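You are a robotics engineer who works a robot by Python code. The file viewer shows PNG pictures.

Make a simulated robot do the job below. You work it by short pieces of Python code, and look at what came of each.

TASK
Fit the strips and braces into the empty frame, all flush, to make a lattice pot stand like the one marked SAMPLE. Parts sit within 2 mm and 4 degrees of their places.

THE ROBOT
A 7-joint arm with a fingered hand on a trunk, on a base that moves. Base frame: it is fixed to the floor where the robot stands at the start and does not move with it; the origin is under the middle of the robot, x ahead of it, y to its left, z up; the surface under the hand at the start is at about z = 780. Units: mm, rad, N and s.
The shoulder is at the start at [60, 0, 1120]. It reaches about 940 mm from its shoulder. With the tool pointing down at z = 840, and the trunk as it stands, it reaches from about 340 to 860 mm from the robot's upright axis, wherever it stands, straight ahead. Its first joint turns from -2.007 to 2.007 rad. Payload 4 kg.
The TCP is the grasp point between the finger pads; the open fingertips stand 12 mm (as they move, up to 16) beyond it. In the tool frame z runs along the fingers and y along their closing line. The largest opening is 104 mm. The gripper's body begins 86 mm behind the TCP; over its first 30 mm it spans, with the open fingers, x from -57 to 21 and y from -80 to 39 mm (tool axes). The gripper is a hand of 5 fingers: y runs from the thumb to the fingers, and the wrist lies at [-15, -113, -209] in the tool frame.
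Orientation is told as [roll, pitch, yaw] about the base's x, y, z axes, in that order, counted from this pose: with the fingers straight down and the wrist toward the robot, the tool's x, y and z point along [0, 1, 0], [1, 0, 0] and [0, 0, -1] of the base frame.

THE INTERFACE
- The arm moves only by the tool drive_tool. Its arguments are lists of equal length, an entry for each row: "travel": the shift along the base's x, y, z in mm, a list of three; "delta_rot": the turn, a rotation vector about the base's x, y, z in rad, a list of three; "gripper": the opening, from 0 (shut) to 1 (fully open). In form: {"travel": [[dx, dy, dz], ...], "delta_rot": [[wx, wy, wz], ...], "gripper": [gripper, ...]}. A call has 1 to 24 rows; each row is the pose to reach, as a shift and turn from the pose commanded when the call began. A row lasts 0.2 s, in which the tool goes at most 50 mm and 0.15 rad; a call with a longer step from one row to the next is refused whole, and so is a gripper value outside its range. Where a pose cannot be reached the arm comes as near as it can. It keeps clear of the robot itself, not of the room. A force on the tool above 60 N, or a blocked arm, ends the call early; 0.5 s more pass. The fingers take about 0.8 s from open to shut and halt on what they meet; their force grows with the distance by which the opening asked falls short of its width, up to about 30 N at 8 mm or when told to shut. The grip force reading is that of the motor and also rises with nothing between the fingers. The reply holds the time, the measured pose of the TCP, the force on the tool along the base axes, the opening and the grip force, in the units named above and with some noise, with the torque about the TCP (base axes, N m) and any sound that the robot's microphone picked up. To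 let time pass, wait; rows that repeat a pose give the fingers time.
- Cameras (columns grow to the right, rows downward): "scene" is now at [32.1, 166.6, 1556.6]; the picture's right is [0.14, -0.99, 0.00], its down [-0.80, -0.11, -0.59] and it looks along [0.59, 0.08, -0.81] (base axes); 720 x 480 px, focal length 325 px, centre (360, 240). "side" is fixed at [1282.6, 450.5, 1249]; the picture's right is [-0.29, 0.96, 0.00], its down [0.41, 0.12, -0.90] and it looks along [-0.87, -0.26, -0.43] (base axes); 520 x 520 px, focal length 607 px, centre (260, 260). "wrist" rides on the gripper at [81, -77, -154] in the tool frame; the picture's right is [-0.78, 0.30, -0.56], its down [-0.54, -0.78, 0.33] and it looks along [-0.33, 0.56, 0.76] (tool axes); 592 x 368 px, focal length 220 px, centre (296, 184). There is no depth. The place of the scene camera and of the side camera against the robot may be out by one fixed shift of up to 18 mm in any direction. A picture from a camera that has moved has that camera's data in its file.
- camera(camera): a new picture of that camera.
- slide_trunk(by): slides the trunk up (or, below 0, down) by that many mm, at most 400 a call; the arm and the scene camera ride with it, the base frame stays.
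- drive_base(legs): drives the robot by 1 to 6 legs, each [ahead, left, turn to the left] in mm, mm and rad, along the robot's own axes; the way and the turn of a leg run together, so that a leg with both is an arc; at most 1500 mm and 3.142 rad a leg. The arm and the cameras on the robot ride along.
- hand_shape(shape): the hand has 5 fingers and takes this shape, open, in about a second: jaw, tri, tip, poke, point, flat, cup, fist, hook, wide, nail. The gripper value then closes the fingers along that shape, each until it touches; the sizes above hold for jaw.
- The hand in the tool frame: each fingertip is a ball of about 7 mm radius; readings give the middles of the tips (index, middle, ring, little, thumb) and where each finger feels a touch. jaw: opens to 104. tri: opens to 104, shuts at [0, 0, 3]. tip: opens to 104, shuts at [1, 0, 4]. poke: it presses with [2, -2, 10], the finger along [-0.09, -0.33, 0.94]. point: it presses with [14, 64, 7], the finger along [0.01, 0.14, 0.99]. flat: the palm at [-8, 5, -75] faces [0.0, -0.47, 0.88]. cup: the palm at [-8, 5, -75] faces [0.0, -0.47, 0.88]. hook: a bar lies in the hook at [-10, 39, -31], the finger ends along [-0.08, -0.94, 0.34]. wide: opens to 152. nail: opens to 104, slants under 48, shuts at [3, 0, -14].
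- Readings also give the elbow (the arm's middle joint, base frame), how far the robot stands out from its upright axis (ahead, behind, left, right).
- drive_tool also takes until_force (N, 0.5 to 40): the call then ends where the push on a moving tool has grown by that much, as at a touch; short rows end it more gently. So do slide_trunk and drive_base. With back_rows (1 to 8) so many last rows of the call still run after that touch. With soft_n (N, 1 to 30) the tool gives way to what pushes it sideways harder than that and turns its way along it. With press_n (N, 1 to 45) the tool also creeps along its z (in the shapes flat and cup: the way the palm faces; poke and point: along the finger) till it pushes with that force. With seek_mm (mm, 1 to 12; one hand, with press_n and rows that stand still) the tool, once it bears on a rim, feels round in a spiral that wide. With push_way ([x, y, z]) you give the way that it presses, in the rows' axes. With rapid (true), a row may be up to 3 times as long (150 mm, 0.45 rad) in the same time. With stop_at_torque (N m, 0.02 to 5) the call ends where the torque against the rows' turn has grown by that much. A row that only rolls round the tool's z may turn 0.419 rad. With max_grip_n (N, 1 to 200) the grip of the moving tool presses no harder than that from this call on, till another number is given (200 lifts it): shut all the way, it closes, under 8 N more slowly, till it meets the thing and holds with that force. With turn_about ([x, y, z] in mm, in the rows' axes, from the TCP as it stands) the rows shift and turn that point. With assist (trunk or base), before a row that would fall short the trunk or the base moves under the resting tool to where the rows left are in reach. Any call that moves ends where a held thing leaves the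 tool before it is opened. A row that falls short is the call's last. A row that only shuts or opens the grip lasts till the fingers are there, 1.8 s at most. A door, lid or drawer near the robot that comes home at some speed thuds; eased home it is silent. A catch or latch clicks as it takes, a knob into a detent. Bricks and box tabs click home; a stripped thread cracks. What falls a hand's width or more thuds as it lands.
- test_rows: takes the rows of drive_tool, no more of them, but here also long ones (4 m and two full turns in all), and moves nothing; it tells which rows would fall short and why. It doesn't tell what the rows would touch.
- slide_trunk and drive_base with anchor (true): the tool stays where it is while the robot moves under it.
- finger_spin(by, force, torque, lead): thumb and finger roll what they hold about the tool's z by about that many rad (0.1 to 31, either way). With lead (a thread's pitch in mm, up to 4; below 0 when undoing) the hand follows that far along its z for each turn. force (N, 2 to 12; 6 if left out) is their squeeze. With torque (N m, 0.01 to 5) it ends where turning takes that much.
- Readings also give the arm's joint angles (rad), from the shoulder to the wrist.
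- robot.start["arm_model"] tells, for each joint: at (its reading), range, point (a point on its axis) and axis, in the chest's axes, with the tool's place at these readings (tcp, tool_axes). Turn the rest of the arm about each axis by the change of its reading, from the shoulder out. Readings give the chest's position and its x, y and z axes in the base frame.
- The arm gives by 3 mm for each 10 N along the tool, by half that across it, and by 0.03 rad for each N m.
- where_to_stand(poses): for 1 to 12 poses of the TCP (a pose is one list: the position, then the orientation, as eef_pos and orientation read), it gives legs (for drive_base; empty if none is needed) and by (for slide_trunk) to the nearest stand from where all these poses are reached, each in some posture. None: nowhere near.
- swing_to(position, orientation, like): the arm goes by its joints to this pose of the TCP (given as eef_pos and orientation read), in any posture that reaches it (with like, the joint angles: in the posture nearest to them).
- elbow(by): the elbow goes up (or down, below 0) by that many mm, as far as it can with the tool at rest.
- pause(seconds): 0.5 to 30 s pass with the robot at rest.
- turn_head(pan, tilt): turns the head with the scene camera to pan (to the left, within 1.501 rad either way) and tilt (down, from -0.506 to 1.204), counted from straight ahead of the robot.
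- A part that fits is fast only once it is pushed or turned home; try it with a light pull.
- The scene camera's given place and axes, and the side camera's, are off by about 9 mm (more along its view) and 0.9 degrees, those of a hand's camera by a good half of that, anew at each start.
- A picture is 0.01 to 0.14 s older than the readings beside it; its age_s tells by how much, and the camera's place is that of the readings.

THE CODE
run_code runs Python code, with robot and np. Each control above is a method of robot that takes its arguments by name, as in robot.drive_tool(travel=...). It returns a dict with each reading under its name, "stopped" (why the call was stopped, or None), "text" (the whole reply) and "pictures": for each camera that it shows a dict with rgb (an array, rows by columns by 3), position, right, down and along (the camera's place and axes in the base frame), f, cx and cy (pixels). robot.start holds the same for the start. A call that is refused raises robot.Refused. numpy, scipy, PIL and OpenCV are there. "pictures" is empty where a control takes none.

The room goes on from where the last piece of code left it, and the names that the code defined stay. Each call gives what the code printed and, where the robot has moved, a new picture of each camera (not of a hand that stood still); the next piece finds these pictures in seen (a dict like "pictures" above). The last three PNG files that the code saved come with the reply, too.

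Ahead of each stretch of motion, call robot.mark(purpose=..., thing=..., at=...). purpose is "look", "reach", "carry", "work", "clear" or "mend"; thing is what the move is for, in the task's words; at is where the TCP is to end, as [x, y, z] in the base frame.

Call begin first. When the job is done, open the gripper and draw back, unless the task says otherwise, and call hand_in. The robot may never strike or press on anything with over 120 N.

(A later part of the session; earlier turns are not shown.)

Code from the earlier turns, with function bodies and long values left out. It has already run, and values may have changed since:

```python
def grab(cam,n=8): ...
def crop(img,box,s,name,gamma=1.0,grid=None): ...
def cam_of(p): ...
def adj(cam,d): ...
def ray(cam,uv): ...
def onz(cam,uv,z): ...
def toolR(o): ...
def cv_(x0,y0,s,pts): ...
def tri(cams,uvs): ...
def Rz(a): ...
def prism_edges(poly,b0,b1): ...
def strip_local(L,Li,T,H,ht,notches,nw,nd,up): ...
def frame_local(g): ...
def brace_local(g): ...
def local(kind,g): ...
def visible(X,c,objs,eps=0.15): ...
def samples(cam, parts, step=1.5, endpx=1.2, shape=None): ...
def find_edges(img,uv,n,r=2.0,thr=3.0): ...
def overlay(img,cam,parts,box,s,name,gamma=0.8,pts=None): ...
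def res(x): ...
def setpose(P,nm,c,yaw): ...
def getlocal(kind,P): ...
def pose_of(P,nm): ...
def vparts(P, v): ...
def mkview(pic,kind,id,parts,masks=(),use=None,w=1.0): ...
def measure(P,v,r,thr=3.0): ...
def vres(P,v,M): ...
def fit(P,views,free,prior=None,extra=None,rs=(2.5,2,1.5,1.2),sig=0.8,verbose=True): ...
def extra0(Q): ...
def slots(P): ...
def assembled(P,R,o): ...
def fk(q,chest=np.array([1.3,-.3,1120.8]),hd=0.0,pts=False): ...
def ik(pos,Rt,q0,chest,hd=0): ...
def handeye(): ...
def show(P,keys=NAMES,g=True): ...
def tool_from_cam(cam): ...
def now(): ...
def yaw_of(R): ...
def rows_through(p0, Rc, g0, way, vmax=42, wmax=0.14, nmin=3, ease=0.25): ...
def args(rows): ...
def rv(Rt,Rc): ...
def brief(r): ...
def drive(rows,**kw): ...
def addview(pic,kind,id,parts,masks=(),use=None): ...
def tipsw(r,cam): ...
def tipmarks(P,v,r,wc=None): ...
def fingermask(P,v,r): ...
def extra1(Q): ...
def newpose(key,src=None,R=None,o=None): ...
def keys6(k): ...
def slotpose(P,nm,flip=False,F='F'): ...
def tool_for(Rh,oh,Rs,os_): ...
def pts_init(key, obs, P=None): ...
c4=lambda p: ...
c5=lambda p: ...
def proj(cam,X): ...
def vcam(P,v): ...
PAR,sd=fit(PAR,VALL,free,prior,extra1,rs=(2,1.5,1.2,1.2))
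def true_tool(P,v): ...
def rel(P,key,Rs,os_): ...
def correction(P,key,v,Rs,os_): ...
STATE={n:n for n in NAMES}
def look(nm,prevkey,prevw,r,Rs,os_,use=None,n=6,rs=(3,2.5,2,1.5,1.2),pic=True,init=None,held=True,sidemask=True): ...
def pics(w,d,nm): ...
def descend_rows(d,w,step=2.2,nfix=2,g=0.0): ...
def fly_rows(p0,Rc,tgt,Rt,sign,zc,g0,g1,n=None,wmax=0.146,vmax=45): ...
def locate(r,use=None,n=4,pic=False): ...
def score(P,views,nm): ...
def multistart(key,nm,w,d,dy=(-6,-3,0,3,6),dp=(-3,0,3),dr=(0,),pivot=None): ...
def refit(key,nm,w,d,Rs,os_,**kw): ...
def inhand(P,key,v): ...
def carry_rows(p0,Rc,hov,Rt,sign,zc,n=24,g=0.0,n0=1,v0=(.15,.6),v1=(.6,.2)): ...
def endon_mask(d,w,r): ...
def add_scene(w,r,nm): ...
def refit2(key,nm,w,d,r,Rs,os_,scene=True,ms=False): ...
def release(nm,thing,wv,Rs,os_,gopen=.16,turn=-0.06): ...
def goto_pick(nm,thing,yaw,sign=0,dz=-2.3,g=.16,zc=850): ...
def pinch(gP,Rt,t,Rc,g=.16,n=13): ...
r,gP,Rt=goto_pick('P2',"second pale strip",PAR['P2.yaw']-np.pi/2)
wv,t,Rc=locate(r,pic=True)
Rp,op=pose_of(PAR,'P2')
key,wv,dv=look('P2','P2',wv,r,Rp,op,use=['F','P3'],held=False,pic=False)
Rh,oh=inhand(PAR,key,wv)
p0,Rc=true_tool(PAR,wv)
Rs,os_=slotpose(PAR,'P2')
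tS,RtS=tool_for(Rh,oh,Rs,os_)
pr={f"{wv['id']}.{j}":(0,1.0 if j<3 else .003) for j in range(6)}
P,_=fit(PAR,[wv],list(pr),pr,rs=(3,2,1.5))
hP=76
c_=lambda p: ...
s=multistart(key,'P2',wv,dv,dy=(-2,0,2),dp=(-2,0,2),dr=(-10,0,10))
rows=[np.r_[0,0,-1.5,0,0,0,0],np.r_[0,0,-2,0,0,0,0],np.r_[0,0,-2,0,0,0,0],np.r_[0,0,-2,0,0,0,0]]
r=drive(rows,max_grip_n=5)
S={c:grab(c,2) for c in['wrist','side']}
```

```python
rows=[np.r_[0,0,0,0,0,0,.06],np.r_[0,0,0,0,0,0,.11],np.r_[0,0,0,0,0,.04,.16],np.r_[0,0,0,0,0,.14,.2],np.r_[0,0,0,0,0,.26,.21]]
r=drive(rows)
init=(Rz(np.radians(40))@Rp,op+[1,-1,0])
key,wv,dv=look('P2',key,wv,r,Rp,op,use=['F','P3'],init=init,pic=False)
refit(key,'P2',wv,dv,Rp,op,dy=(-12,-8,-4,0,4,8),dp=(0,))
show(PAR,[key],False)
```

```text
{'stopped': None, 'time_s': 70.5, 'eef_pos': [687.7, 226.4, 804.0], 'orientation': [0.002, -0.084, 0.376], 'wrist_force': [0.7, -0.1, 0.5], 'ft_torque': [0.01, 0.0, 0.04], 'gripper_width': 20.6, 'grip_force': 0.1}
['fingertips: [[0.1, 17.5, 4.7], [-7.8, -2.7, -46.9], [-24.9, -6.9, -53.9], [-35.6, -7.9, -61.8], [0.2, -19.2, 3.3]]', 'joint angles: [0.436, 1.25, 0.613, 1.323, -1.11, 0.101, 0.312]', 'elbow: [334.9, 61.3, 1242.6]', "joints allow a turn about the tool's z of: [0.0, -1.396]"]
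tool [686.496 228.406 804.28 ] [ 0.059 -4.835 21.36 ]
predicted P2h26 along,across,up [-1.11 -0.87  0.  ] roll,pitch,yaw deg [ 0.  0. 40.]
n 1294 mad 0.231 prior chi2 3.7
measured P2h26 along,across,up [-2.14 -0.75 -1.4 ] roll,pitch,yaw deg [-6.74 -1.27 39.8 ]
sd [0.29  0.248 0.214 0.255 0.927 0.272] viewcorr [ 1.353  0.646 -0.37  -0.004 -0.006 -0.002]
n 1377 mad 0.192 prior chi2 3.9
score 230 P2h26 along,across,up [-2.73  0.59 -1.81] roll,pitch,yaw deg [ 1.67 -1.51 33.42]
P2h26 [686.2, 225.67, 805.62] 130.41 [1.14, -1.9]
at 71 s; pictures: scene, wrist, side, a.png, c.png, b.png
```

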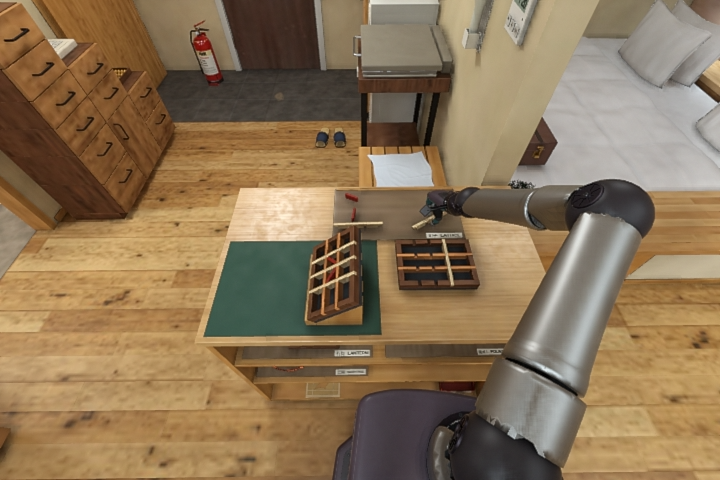

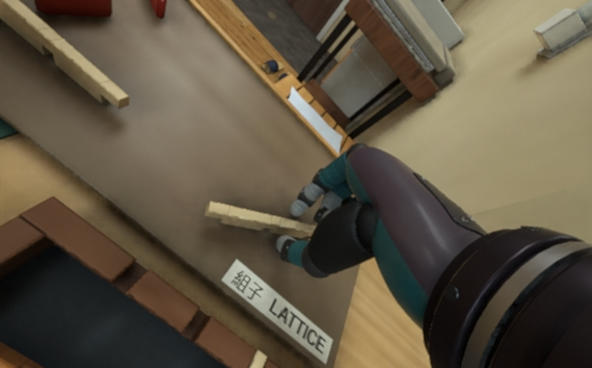

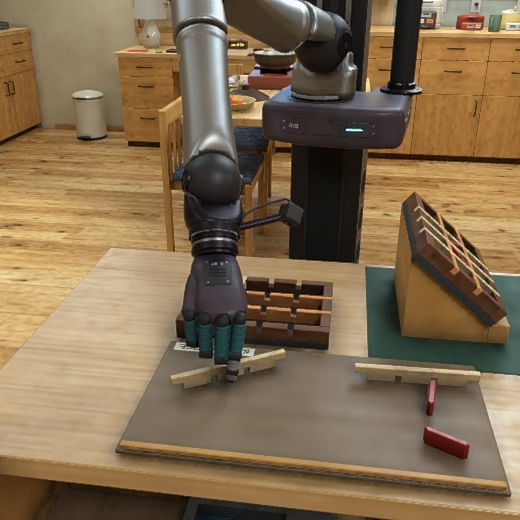

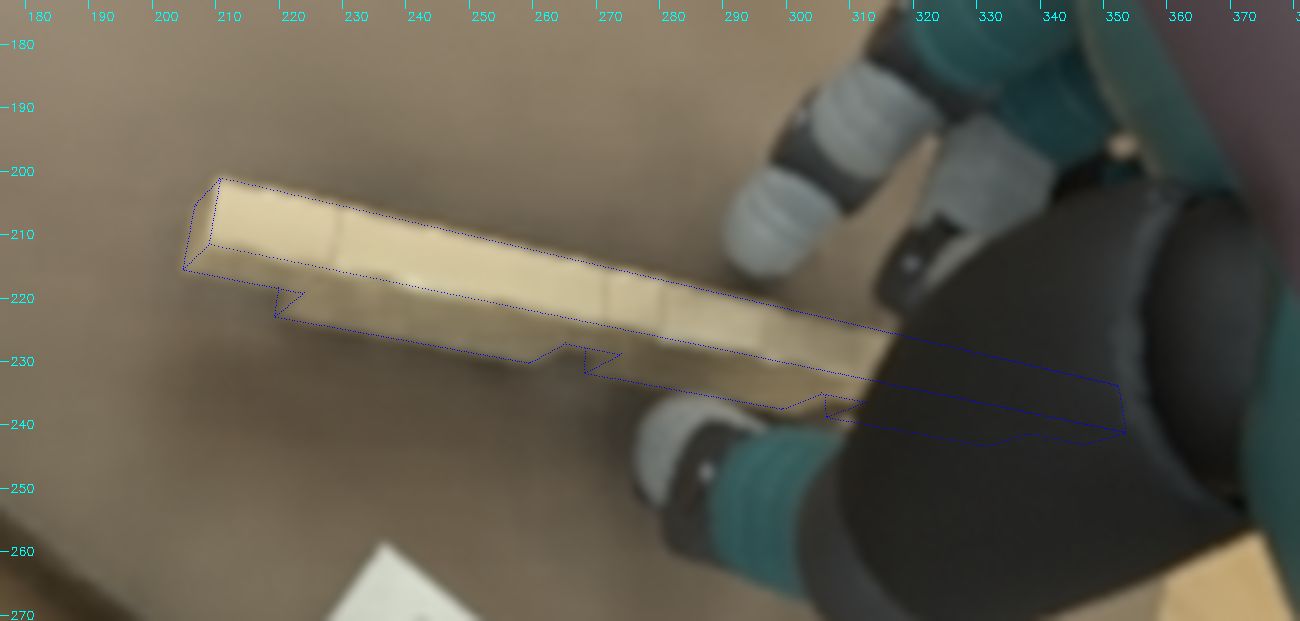

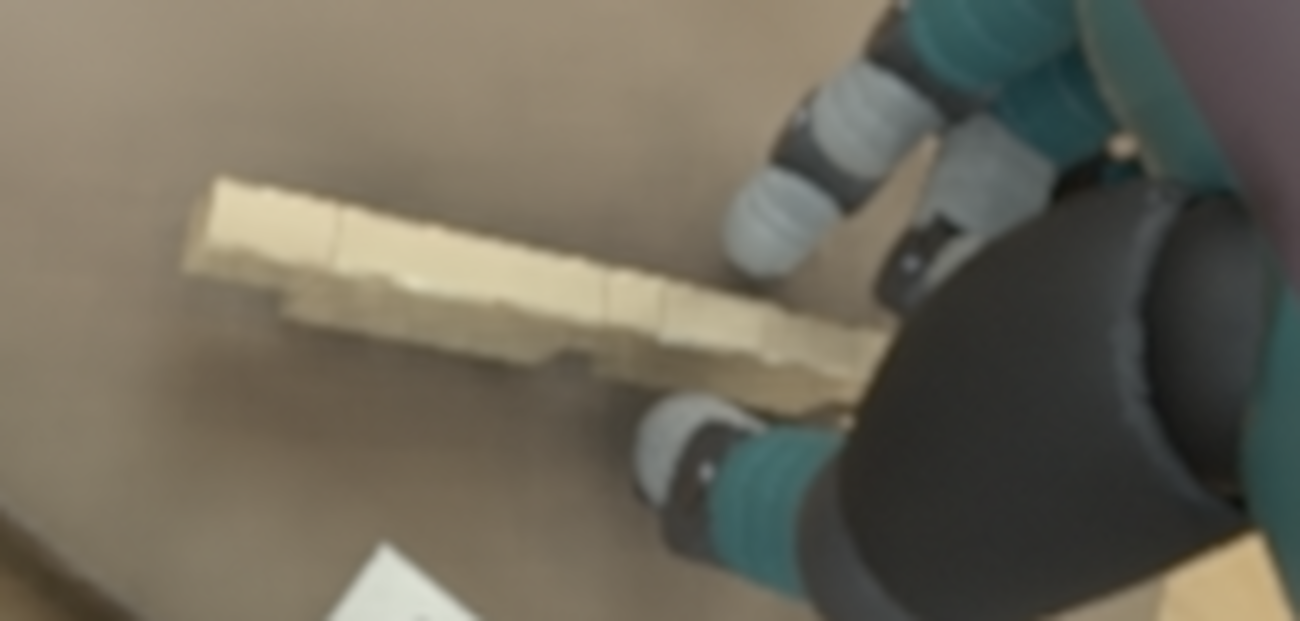

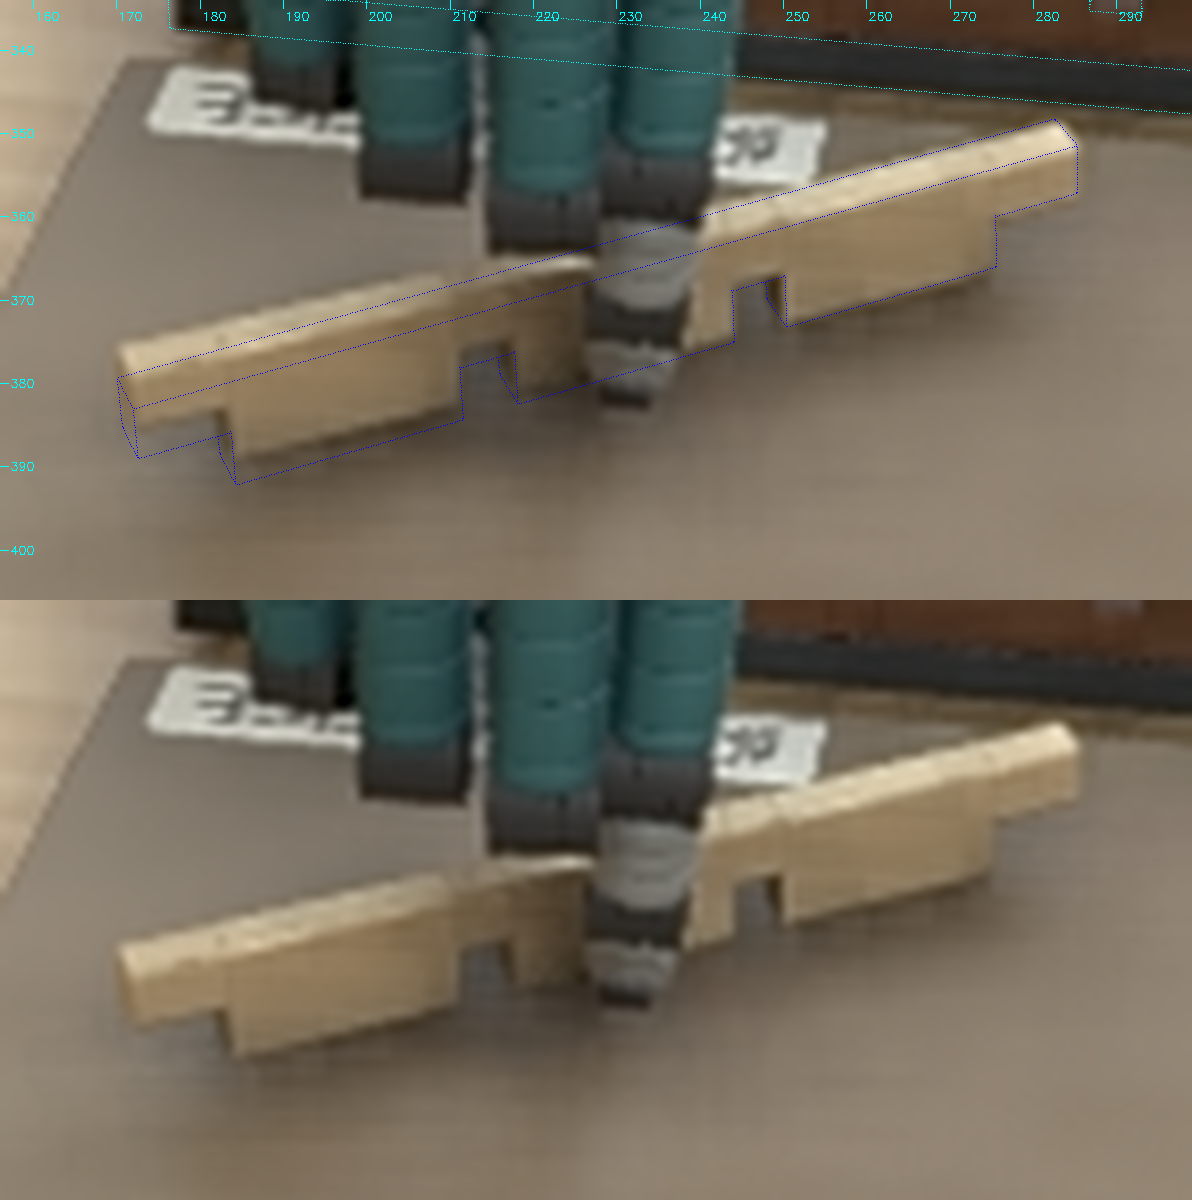

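```python
PAR[key+'.z']=PAR['P2.z'];PAR[key+'.rx']=PAR[key+'.ry']=0.0;PAR[key+'.yaw']-=np.radians(.5)
pr={f"{wv['id']}.{j}":(0,1.0 if j<3 else .003) for j in range(6)}
P,sd=fit(PAR,[wv,dv],list(pr)+[key+'.x',key+'.y',key+'.yaw'],pr,rs=(2.5,2,1.5,1.2));PAR.update(P)
show(PAR,[key],False);print(score(PAR,[wv,dv],'P2'));pics(wv,dv,'P2')
Rp,op=pose_of(PAR,key);t,Rc=true_tool(PAR,wv)
Rt=toolR([0,np.radians(-4.5),PAR[key+'.yaw']-np.pi/2]);gP=op+Rt@np.array([0,0.5,0])+[0,0,-4.2]
d=gP-t;w=rv(Rt,Rc);print(t,d,np.degrees(w))
rows=[np.r_[d*s,w*s,g] for s,g in[(.35,.21),(.75,.19),(1,.16),(1,.16),(1,0)]]
print(robot.test_rows(**args(rows))['text'])
```

```text
n 1394 mad 0.18 prior chi2 4.7
P2h26 [685.62, 225.42, 807.43] 129.76 [0.0, 0.0]
309.61715745020547
[685.686 227.258 804.558] [ 0.321 -1.519 -1.289] [-0.124  0.035 18.267]
every row is in reach
fingertips at the last pose, as now bent (base frame): [[701.0, 237.0, 800.0], [688.0, 215.0, 850.0], [694.0, 200.0, 857.0], [701.0, 189.0, 864.0], [673.0, 214.0, 798.0]]
at 71 s; pictures: scene, wrist, side, a.png, c.png, b.png
```

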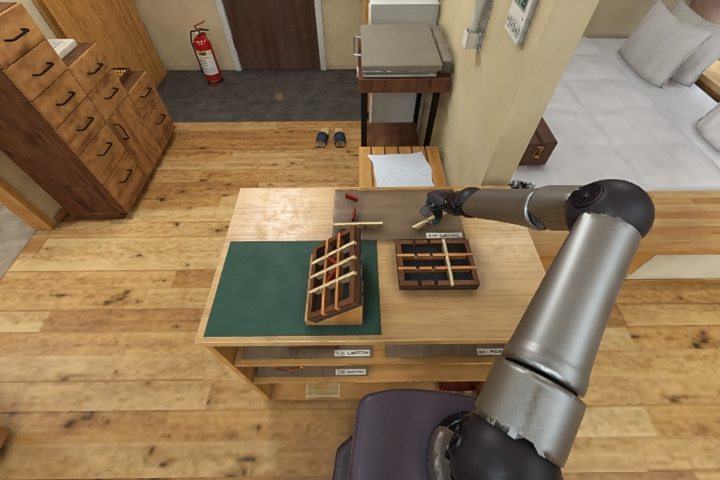

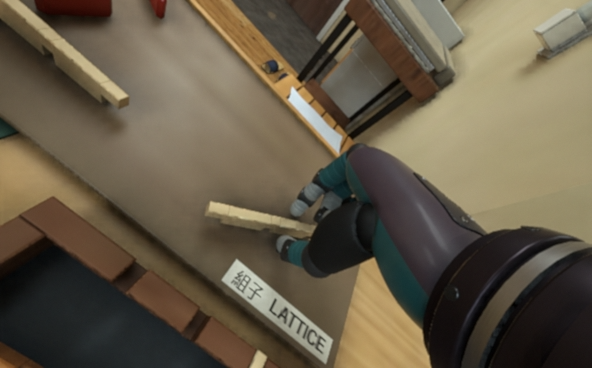

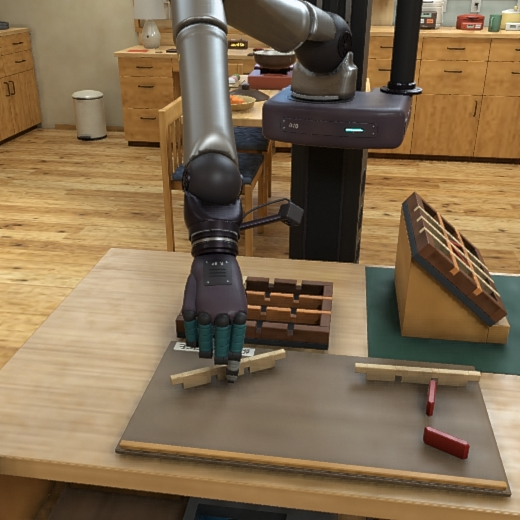

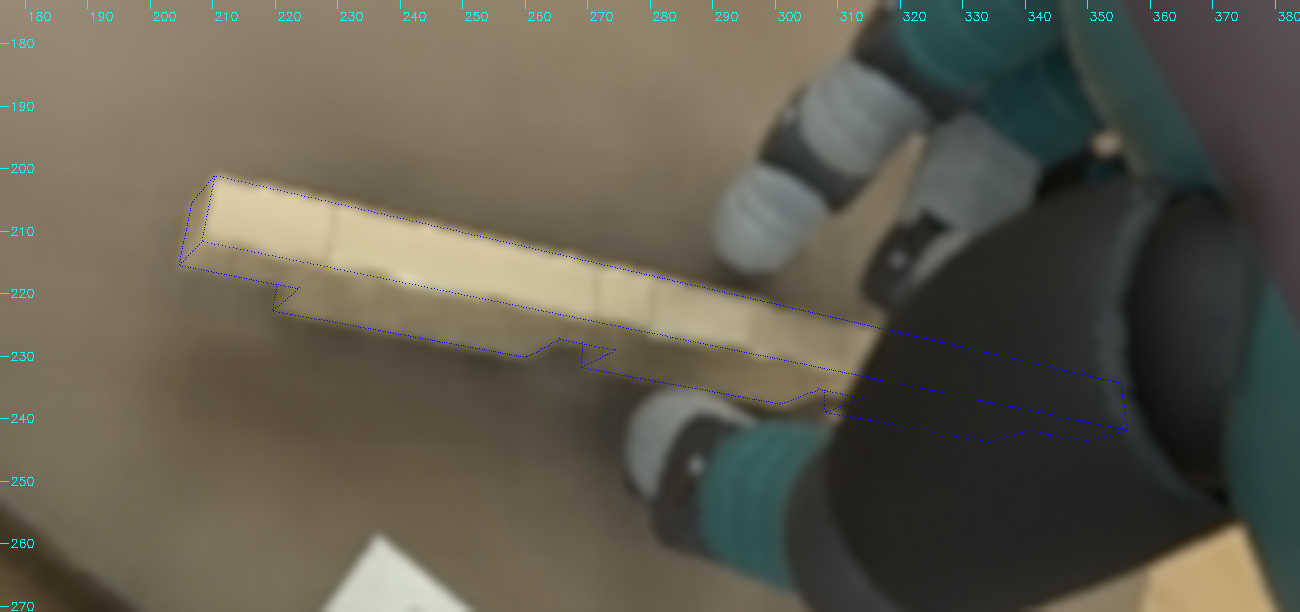

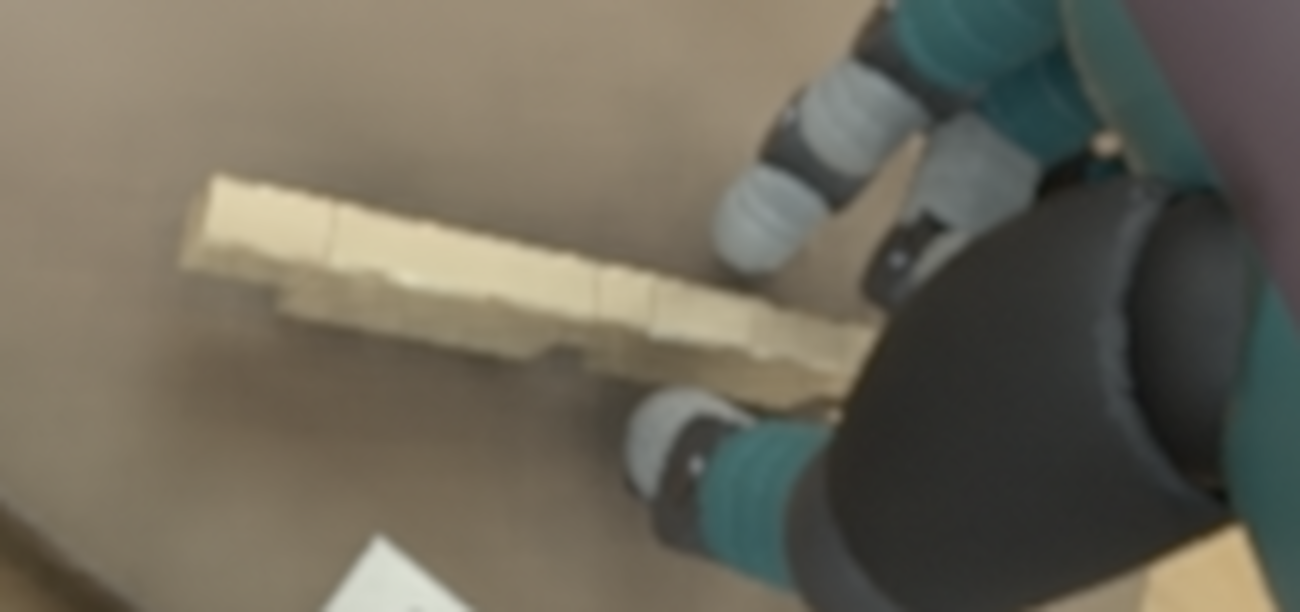

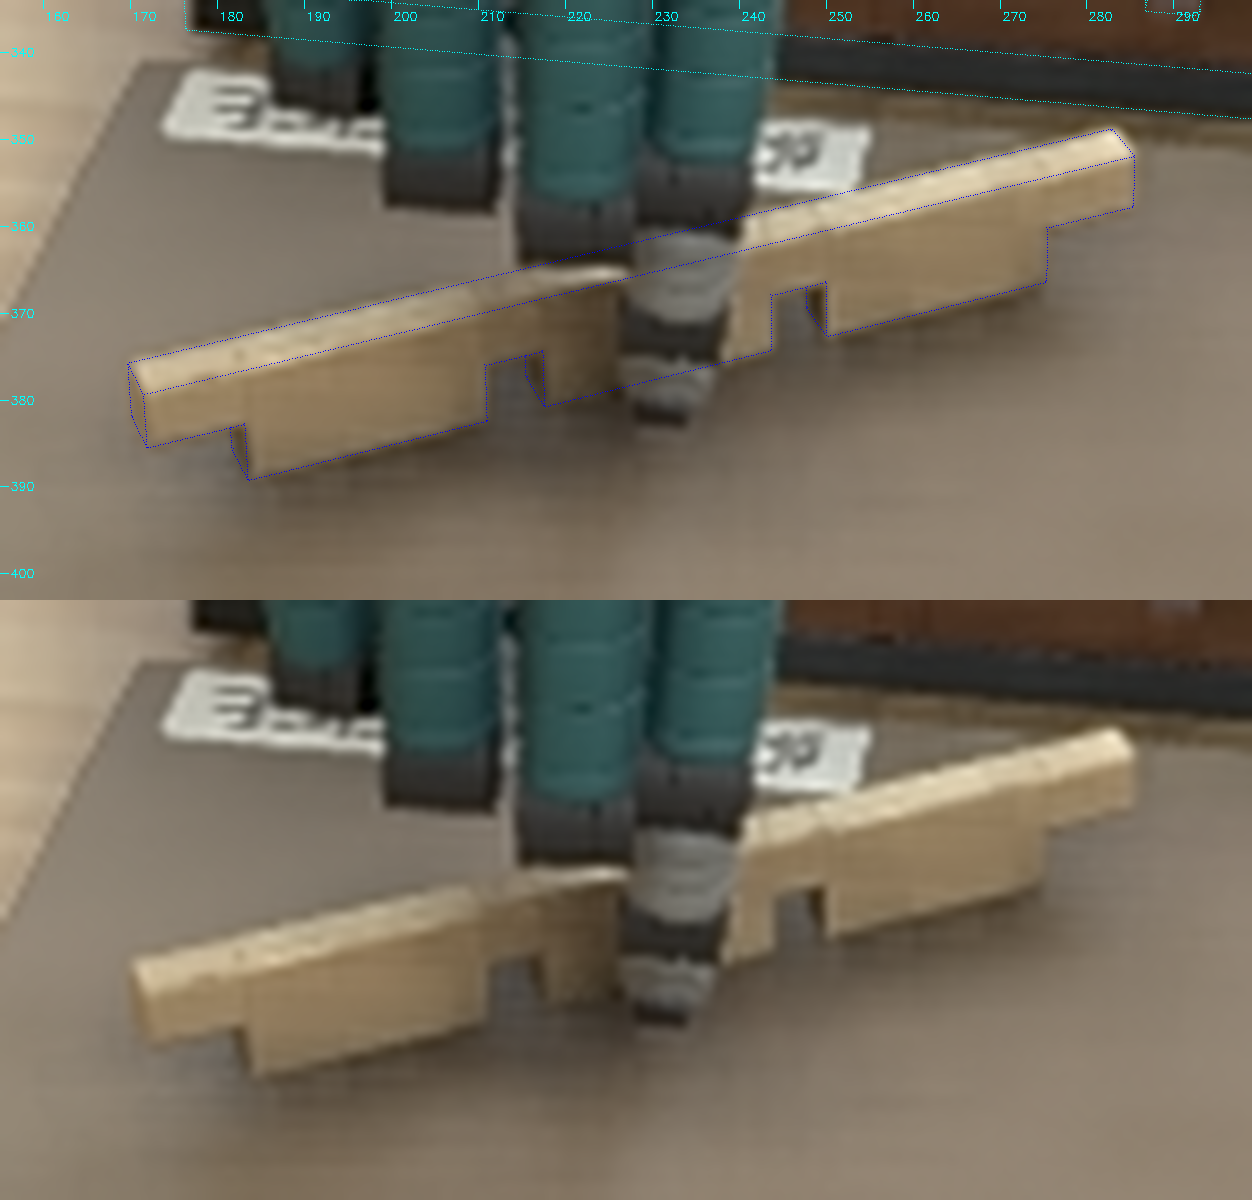

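```python
robot.mark(purpose="mend",thing="second pale strip",at=gP.round(1).tolist())
STATE['P2']=key
r=drive(rows[:3])
wv,t,Rc=locate(r,use=['F','P2','P3'])
d=gP-t;w=rv(Rt,Rc);print(d,np.degrees(w))
r=drive([np.r_[d,w,.12],np.r_[d,w,.12],np.r_[d,w,0]],max_grip_n=4.5)
key,wv,dv=look('P2',key,wv,r,Rp,op,use=['F','P3'],held=False,pic=False)
refit(key,'P2',wv,dv,Rp,op,dy=(-6,-3,0,3,6),dp=(-2,0,2))
Rh,oh=inhand(PAR,key,wv);print(Rh,oh)
```

```text
{'stopped': None, 'time_s': 71.7, 'eef_pos': [687.6, 225.9, 803.6], 'orientation': [0.004, -0.088, 0.698], 'wrist_force': [0.1, 0.6, 0.3], 'ft_torque': [0.0, 0.04, -0.02], 'gripper_width': 18.3, 'grip_force': 0.2}
['fingertips: [[1.2, 11.6, 3.6], [-9.0, -4.1, -48.0], [-24.9, -6.9, -56.4], [-35.6, -7.9, -61.8], [1.6, -15.0, 2.0]]', 'joint angles: [0.674, 1.56, 1.15, 1.182, -1.058, 0.489, -0.463]', 'elbow: [307.2, -19.0, 1133.8]', "joints allow a turn about the tool's z of: [0.175, -1.047]"]
tool [687.836 226.902 803.469] [ 0.237 -4.985 39.917]
n 1094 mad 0.184 prior chi2 4.0
viewcorr [ 0.052  0.643 -0.698 -0.003 -0.004  0.001] true tool [686.465 226.1   803.104] [ 0.417 -4.742 39.874]
[-0.459 -0.36   0.165] [-0.474 -0.08  -0.15 ]
{'stopped': None, 'time_s': 73.6, 'eef_pos': [687.3, 225.8, 803.8], 'orientation': [0.001, -0.082, 0.694], 'wrist_force': [0.0, 0.3, 0.6], 'ft_torque': [0.02, 0.0, -0.02], 'gripper_width': 3.0, 'grip_force': 4.8}
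['mean force: [0.15, -0.24, -0.02]', 'fingertips: [[0.8, 9.3, 4.4], [-9.5, -2.6, -53.0], [-24.6, -6.8, -60.7], [-36.3, -7.1, -66.7], [0.1, -10.6, 2.7]]', 'touch: [[0.6, 4.3, 4.0], -, -, -, [0.2, -4.3, 3.8]]', 'joint angles: [0.67, 1.552, 1.14, 1.185, -1.063, 0.483, -0.45]', 'elbow: [304.5, -20.4, 1136.5]', "joints allow a turn about the tool's z of: [0.175, -1.047]"]
tool [687.455 227.652 802.292] [-0.173 -4.76  39.823]
predicted P2h28 along,across,up [0. 0. 0.] roll,pitch,yaw deg [0. 0. 0.]
n 1284 mad 0.164 prior chi2 9.1
measured P2h28 along,across,up [ 0.15 -1.33 -0.13] roll,pitch,yaw deg [ 1.8  -0.03  2.97]
sd [0.19  0.169 0.159 0.176 0.523 0.156] viewcorr [ 2.016  1.133 -1.205 -0.002 -0.01   0.002]
n 1278 mad 0.164 prior chi2 9.1
score 294 P2h28 along,across,up [ 0.15 -1.32 -0.14] roll,pitch,yaw deg [ 1.76 -0.03  2.96]
[[ 0.999 -0.049  0.005]
 [-0.049 -0.993  0.107]
 [ 0.    -0.107 -0.994]] [ 0.063  0.752 -4.628]
at 74 s; pictures: scene, wrist, side, a.png, c.png, b.png
```

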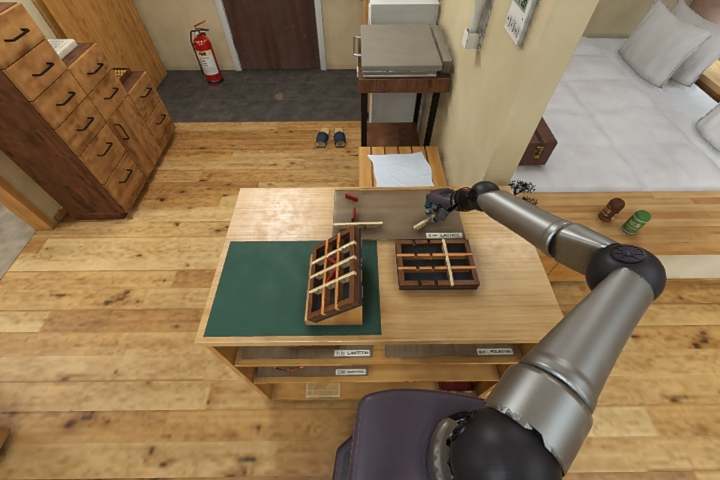

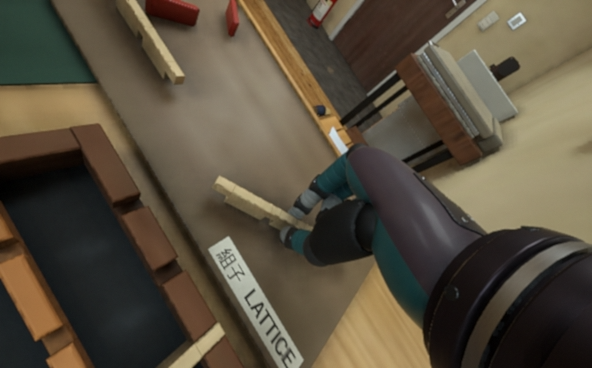

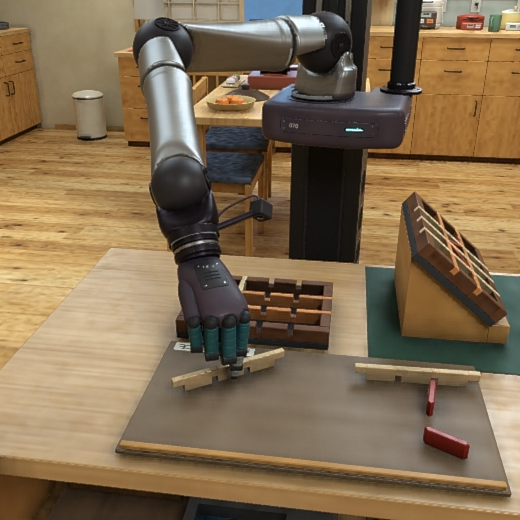

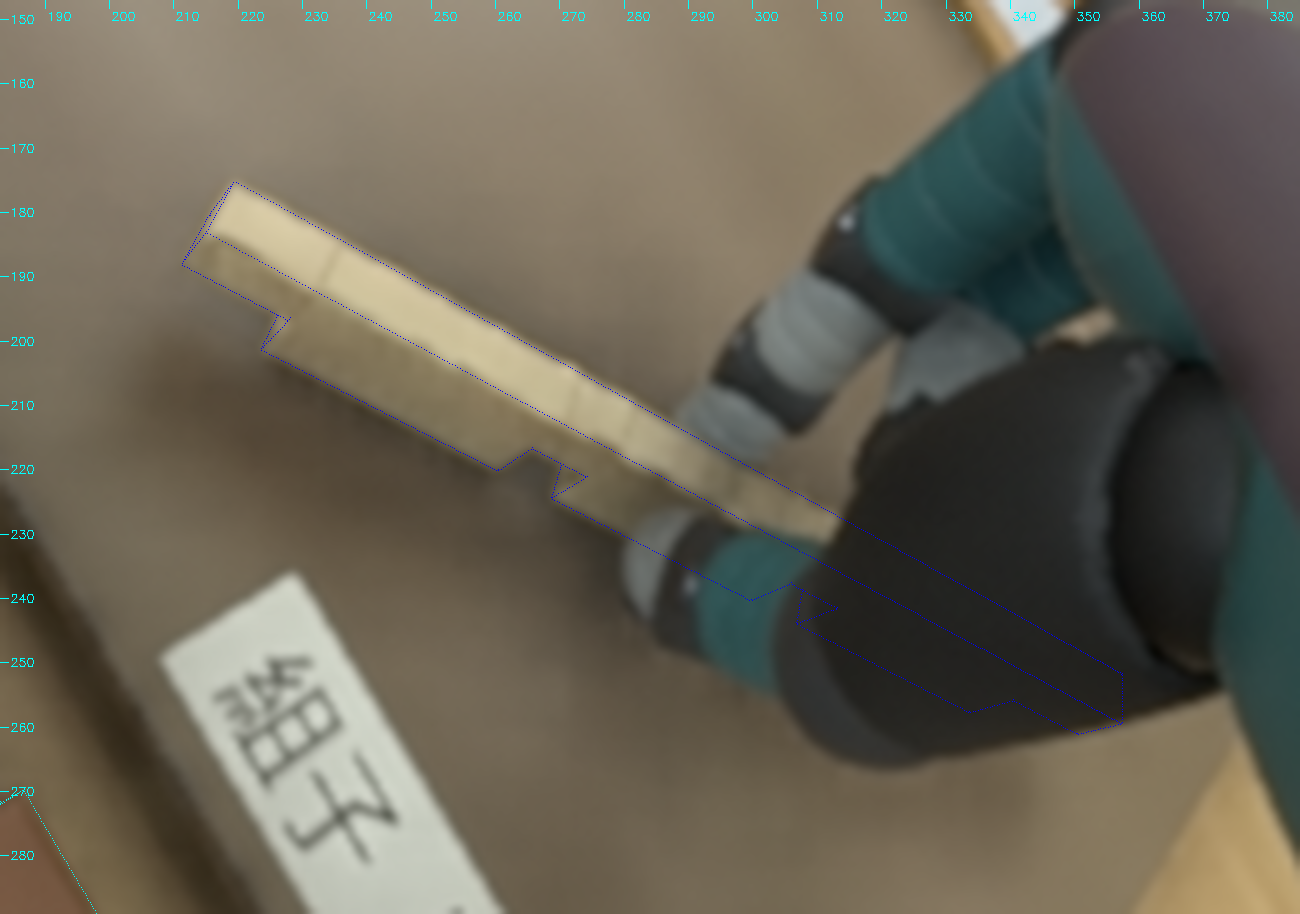

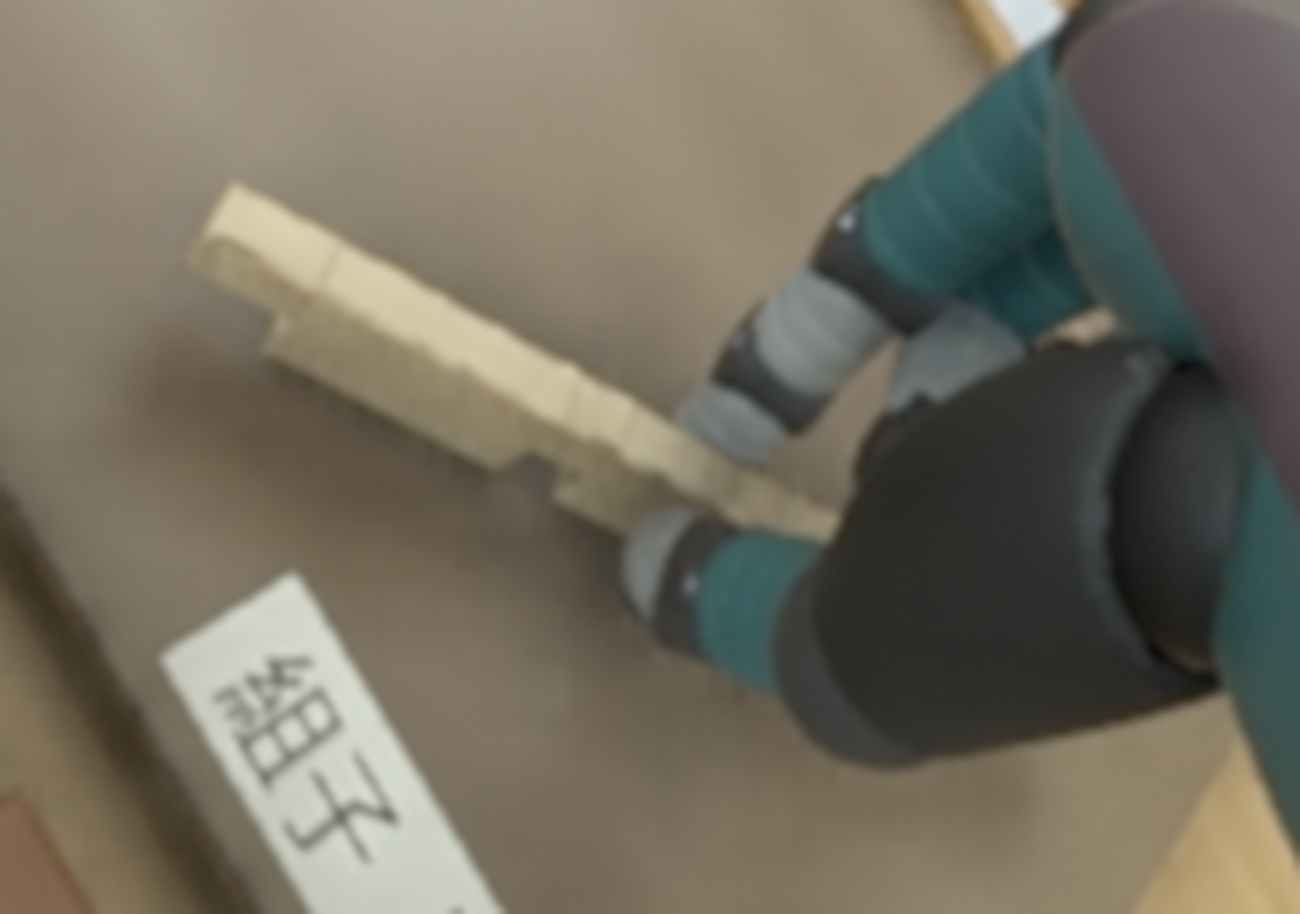

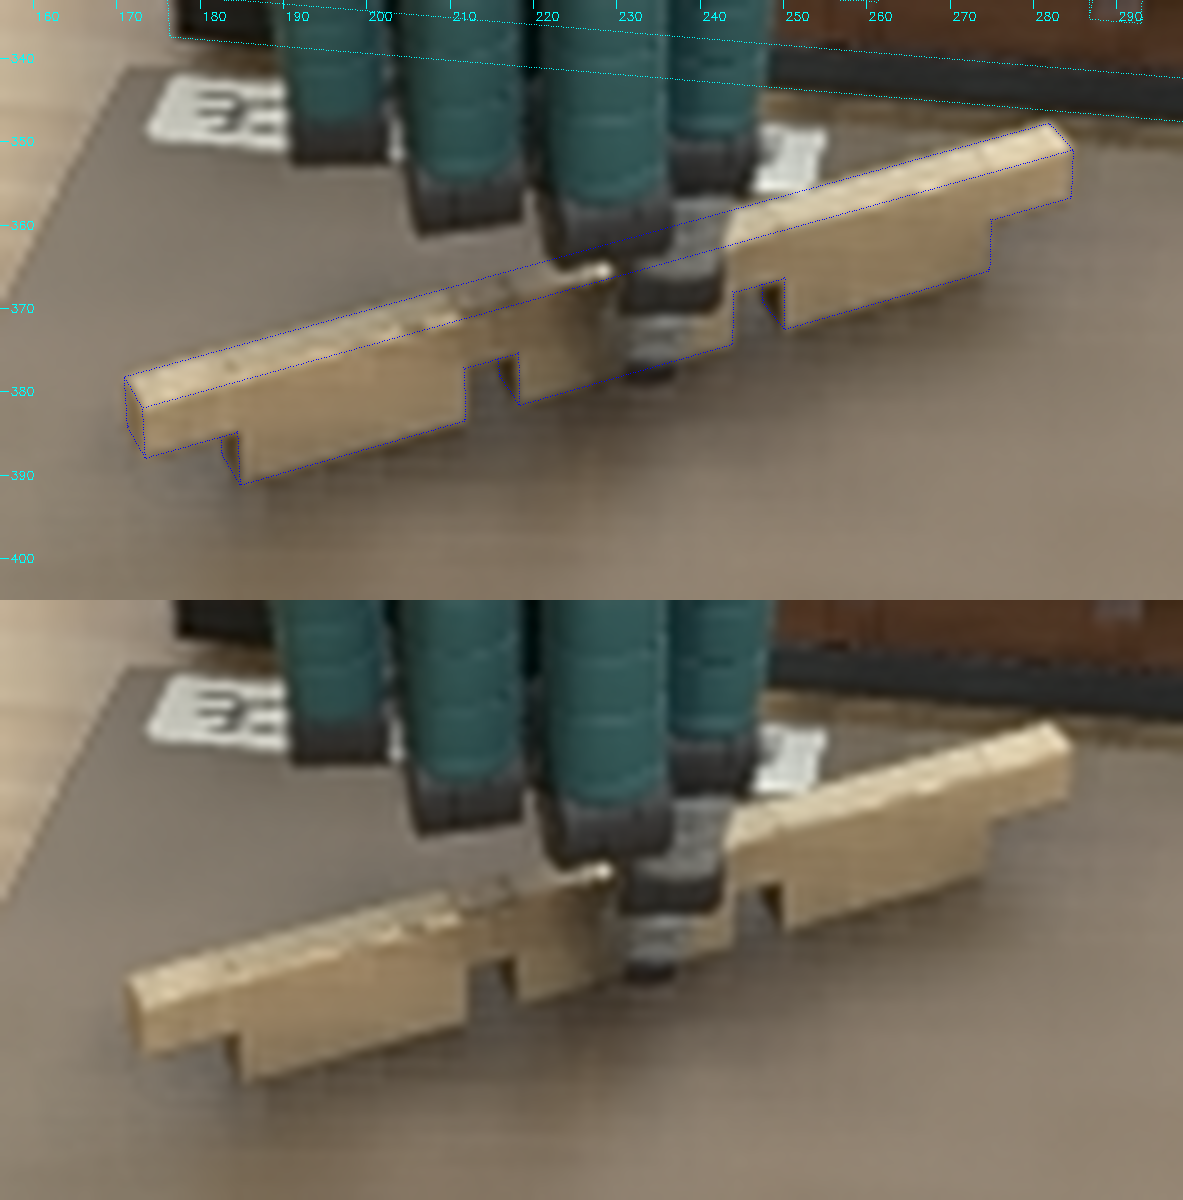

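```python
p0,Rc=true_tool(PAR,wv)
Rs,os_=slotpose(PAR,'P2');tS,RtS=tool_for(Rh,oh,Rs,os_);print(tS,np.degrees(yaw_of(RtS)))
rows=carry_rows(p0,Rc,tS+[0,0,26],RtS,0,850,n=12,v0=(.15,.7),v1=(.7,.25))
tr=robot.test_rows(**args(rows));print(tr['text']);assert 'every row is in reach' in tr['text']
robot.mark(purpose="carry",thing="second pale strip",at=tS.round(1).tolist())
r=drive(rows)
key,wv,dv=look('P2',key,wv,r,Rs,os_,use=['F','O1','O2','P1'],pic=False)
refit2(key,'P2',wv,dv,r,Rs,os_,ms=True)
print(inhand(PAR,key,wv))
```

```text
[518.257 224.831 804.859] [ 0.311 -6.157 95.272]
max turn 0.1099 max step 27.9
every row is in reach
fingertips at the last pose, as now bent (base frame): [[517.0, 233.0, 828.0], [529.0, 216.0, 884.0], [545.0, 213.0, 890.0], [556.0, 213.0, 896.0], [520.0, 214.0, 827.0]]
{'stopped': None, 'time_s': 76.9, 'eef_pos': [519.1, 226.0, 832.9], 'orientation': [-0.006, -0.113, 1.662], 'wrist_force': [-0.1, 0.8, -0.3], 'ft_torque': [-0.02, 0.02, 0.01], 'gripper_width': 2.7, 'grip_force': 4.5}
['fingertips: [[0.8, 9.3, 4.4], [-9.5, -2.9, -55.5], [-25.3, -6.3, -63.1], [-37.3, -5.8, -67.9], [0.1, -10.6, 2.7]]', 'touch: [[1.0, 4.1, 4.3], -, -, -, [-0.1, -3.9, 3.4]]', 'joint angles: [0.922, 1.681, 1.408, 1.415, -0.902, 1.15, -1.388]', 'elbow: [246.4, -75.5, 1086.9]', "joints allow a turn about the tool's z of: [0.873, -1.92]"]
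tool [518.863 225.165 833.218] [-0.461 -6.392 95.101]
predicted P2h29 along,across,up [ 0.41 -0.44 26.97] roll,pitch,yaw deg [-0.3  0.6 -0.1]
n 2049 mad 0.228 prior chi2 1.8
measured P2h29 along,across,up [ 0.74 -0.36 26.95] roll,pitch,yaw deg [-0.23  0.13  0.11]
sd [0.187 0.434 0.673 0.436 0.68  0.696] viewcorr [-1.219  0.4    0.555  0.003 -0.002  0.   ]
n 2063 mad 0.23 prior chi2 1.8
P2h29 along,across,up [ 0.71 -0.61 26.57] roll,pitch,yaw deg [ 0.02  0.46 -0.12]
sd [0.185 0.255 0.433 0.314 0.604 0.504]
with scene P2h29 along,across,up [ 0.73 -0.62 26.56] roll,pitch,yaw deg [ 0.01  0.51 -0.14]
(array([[ 0.999, -0.049,  0.003],
       [-0.049, -0.992,  0.112],
       [-0.003, -0.112, -0.994]]), array([ 0.318,  0.869, -4.12 ]))
at 77 s; pictures: scene, wrist, side, a.png, b.png, c.png
```

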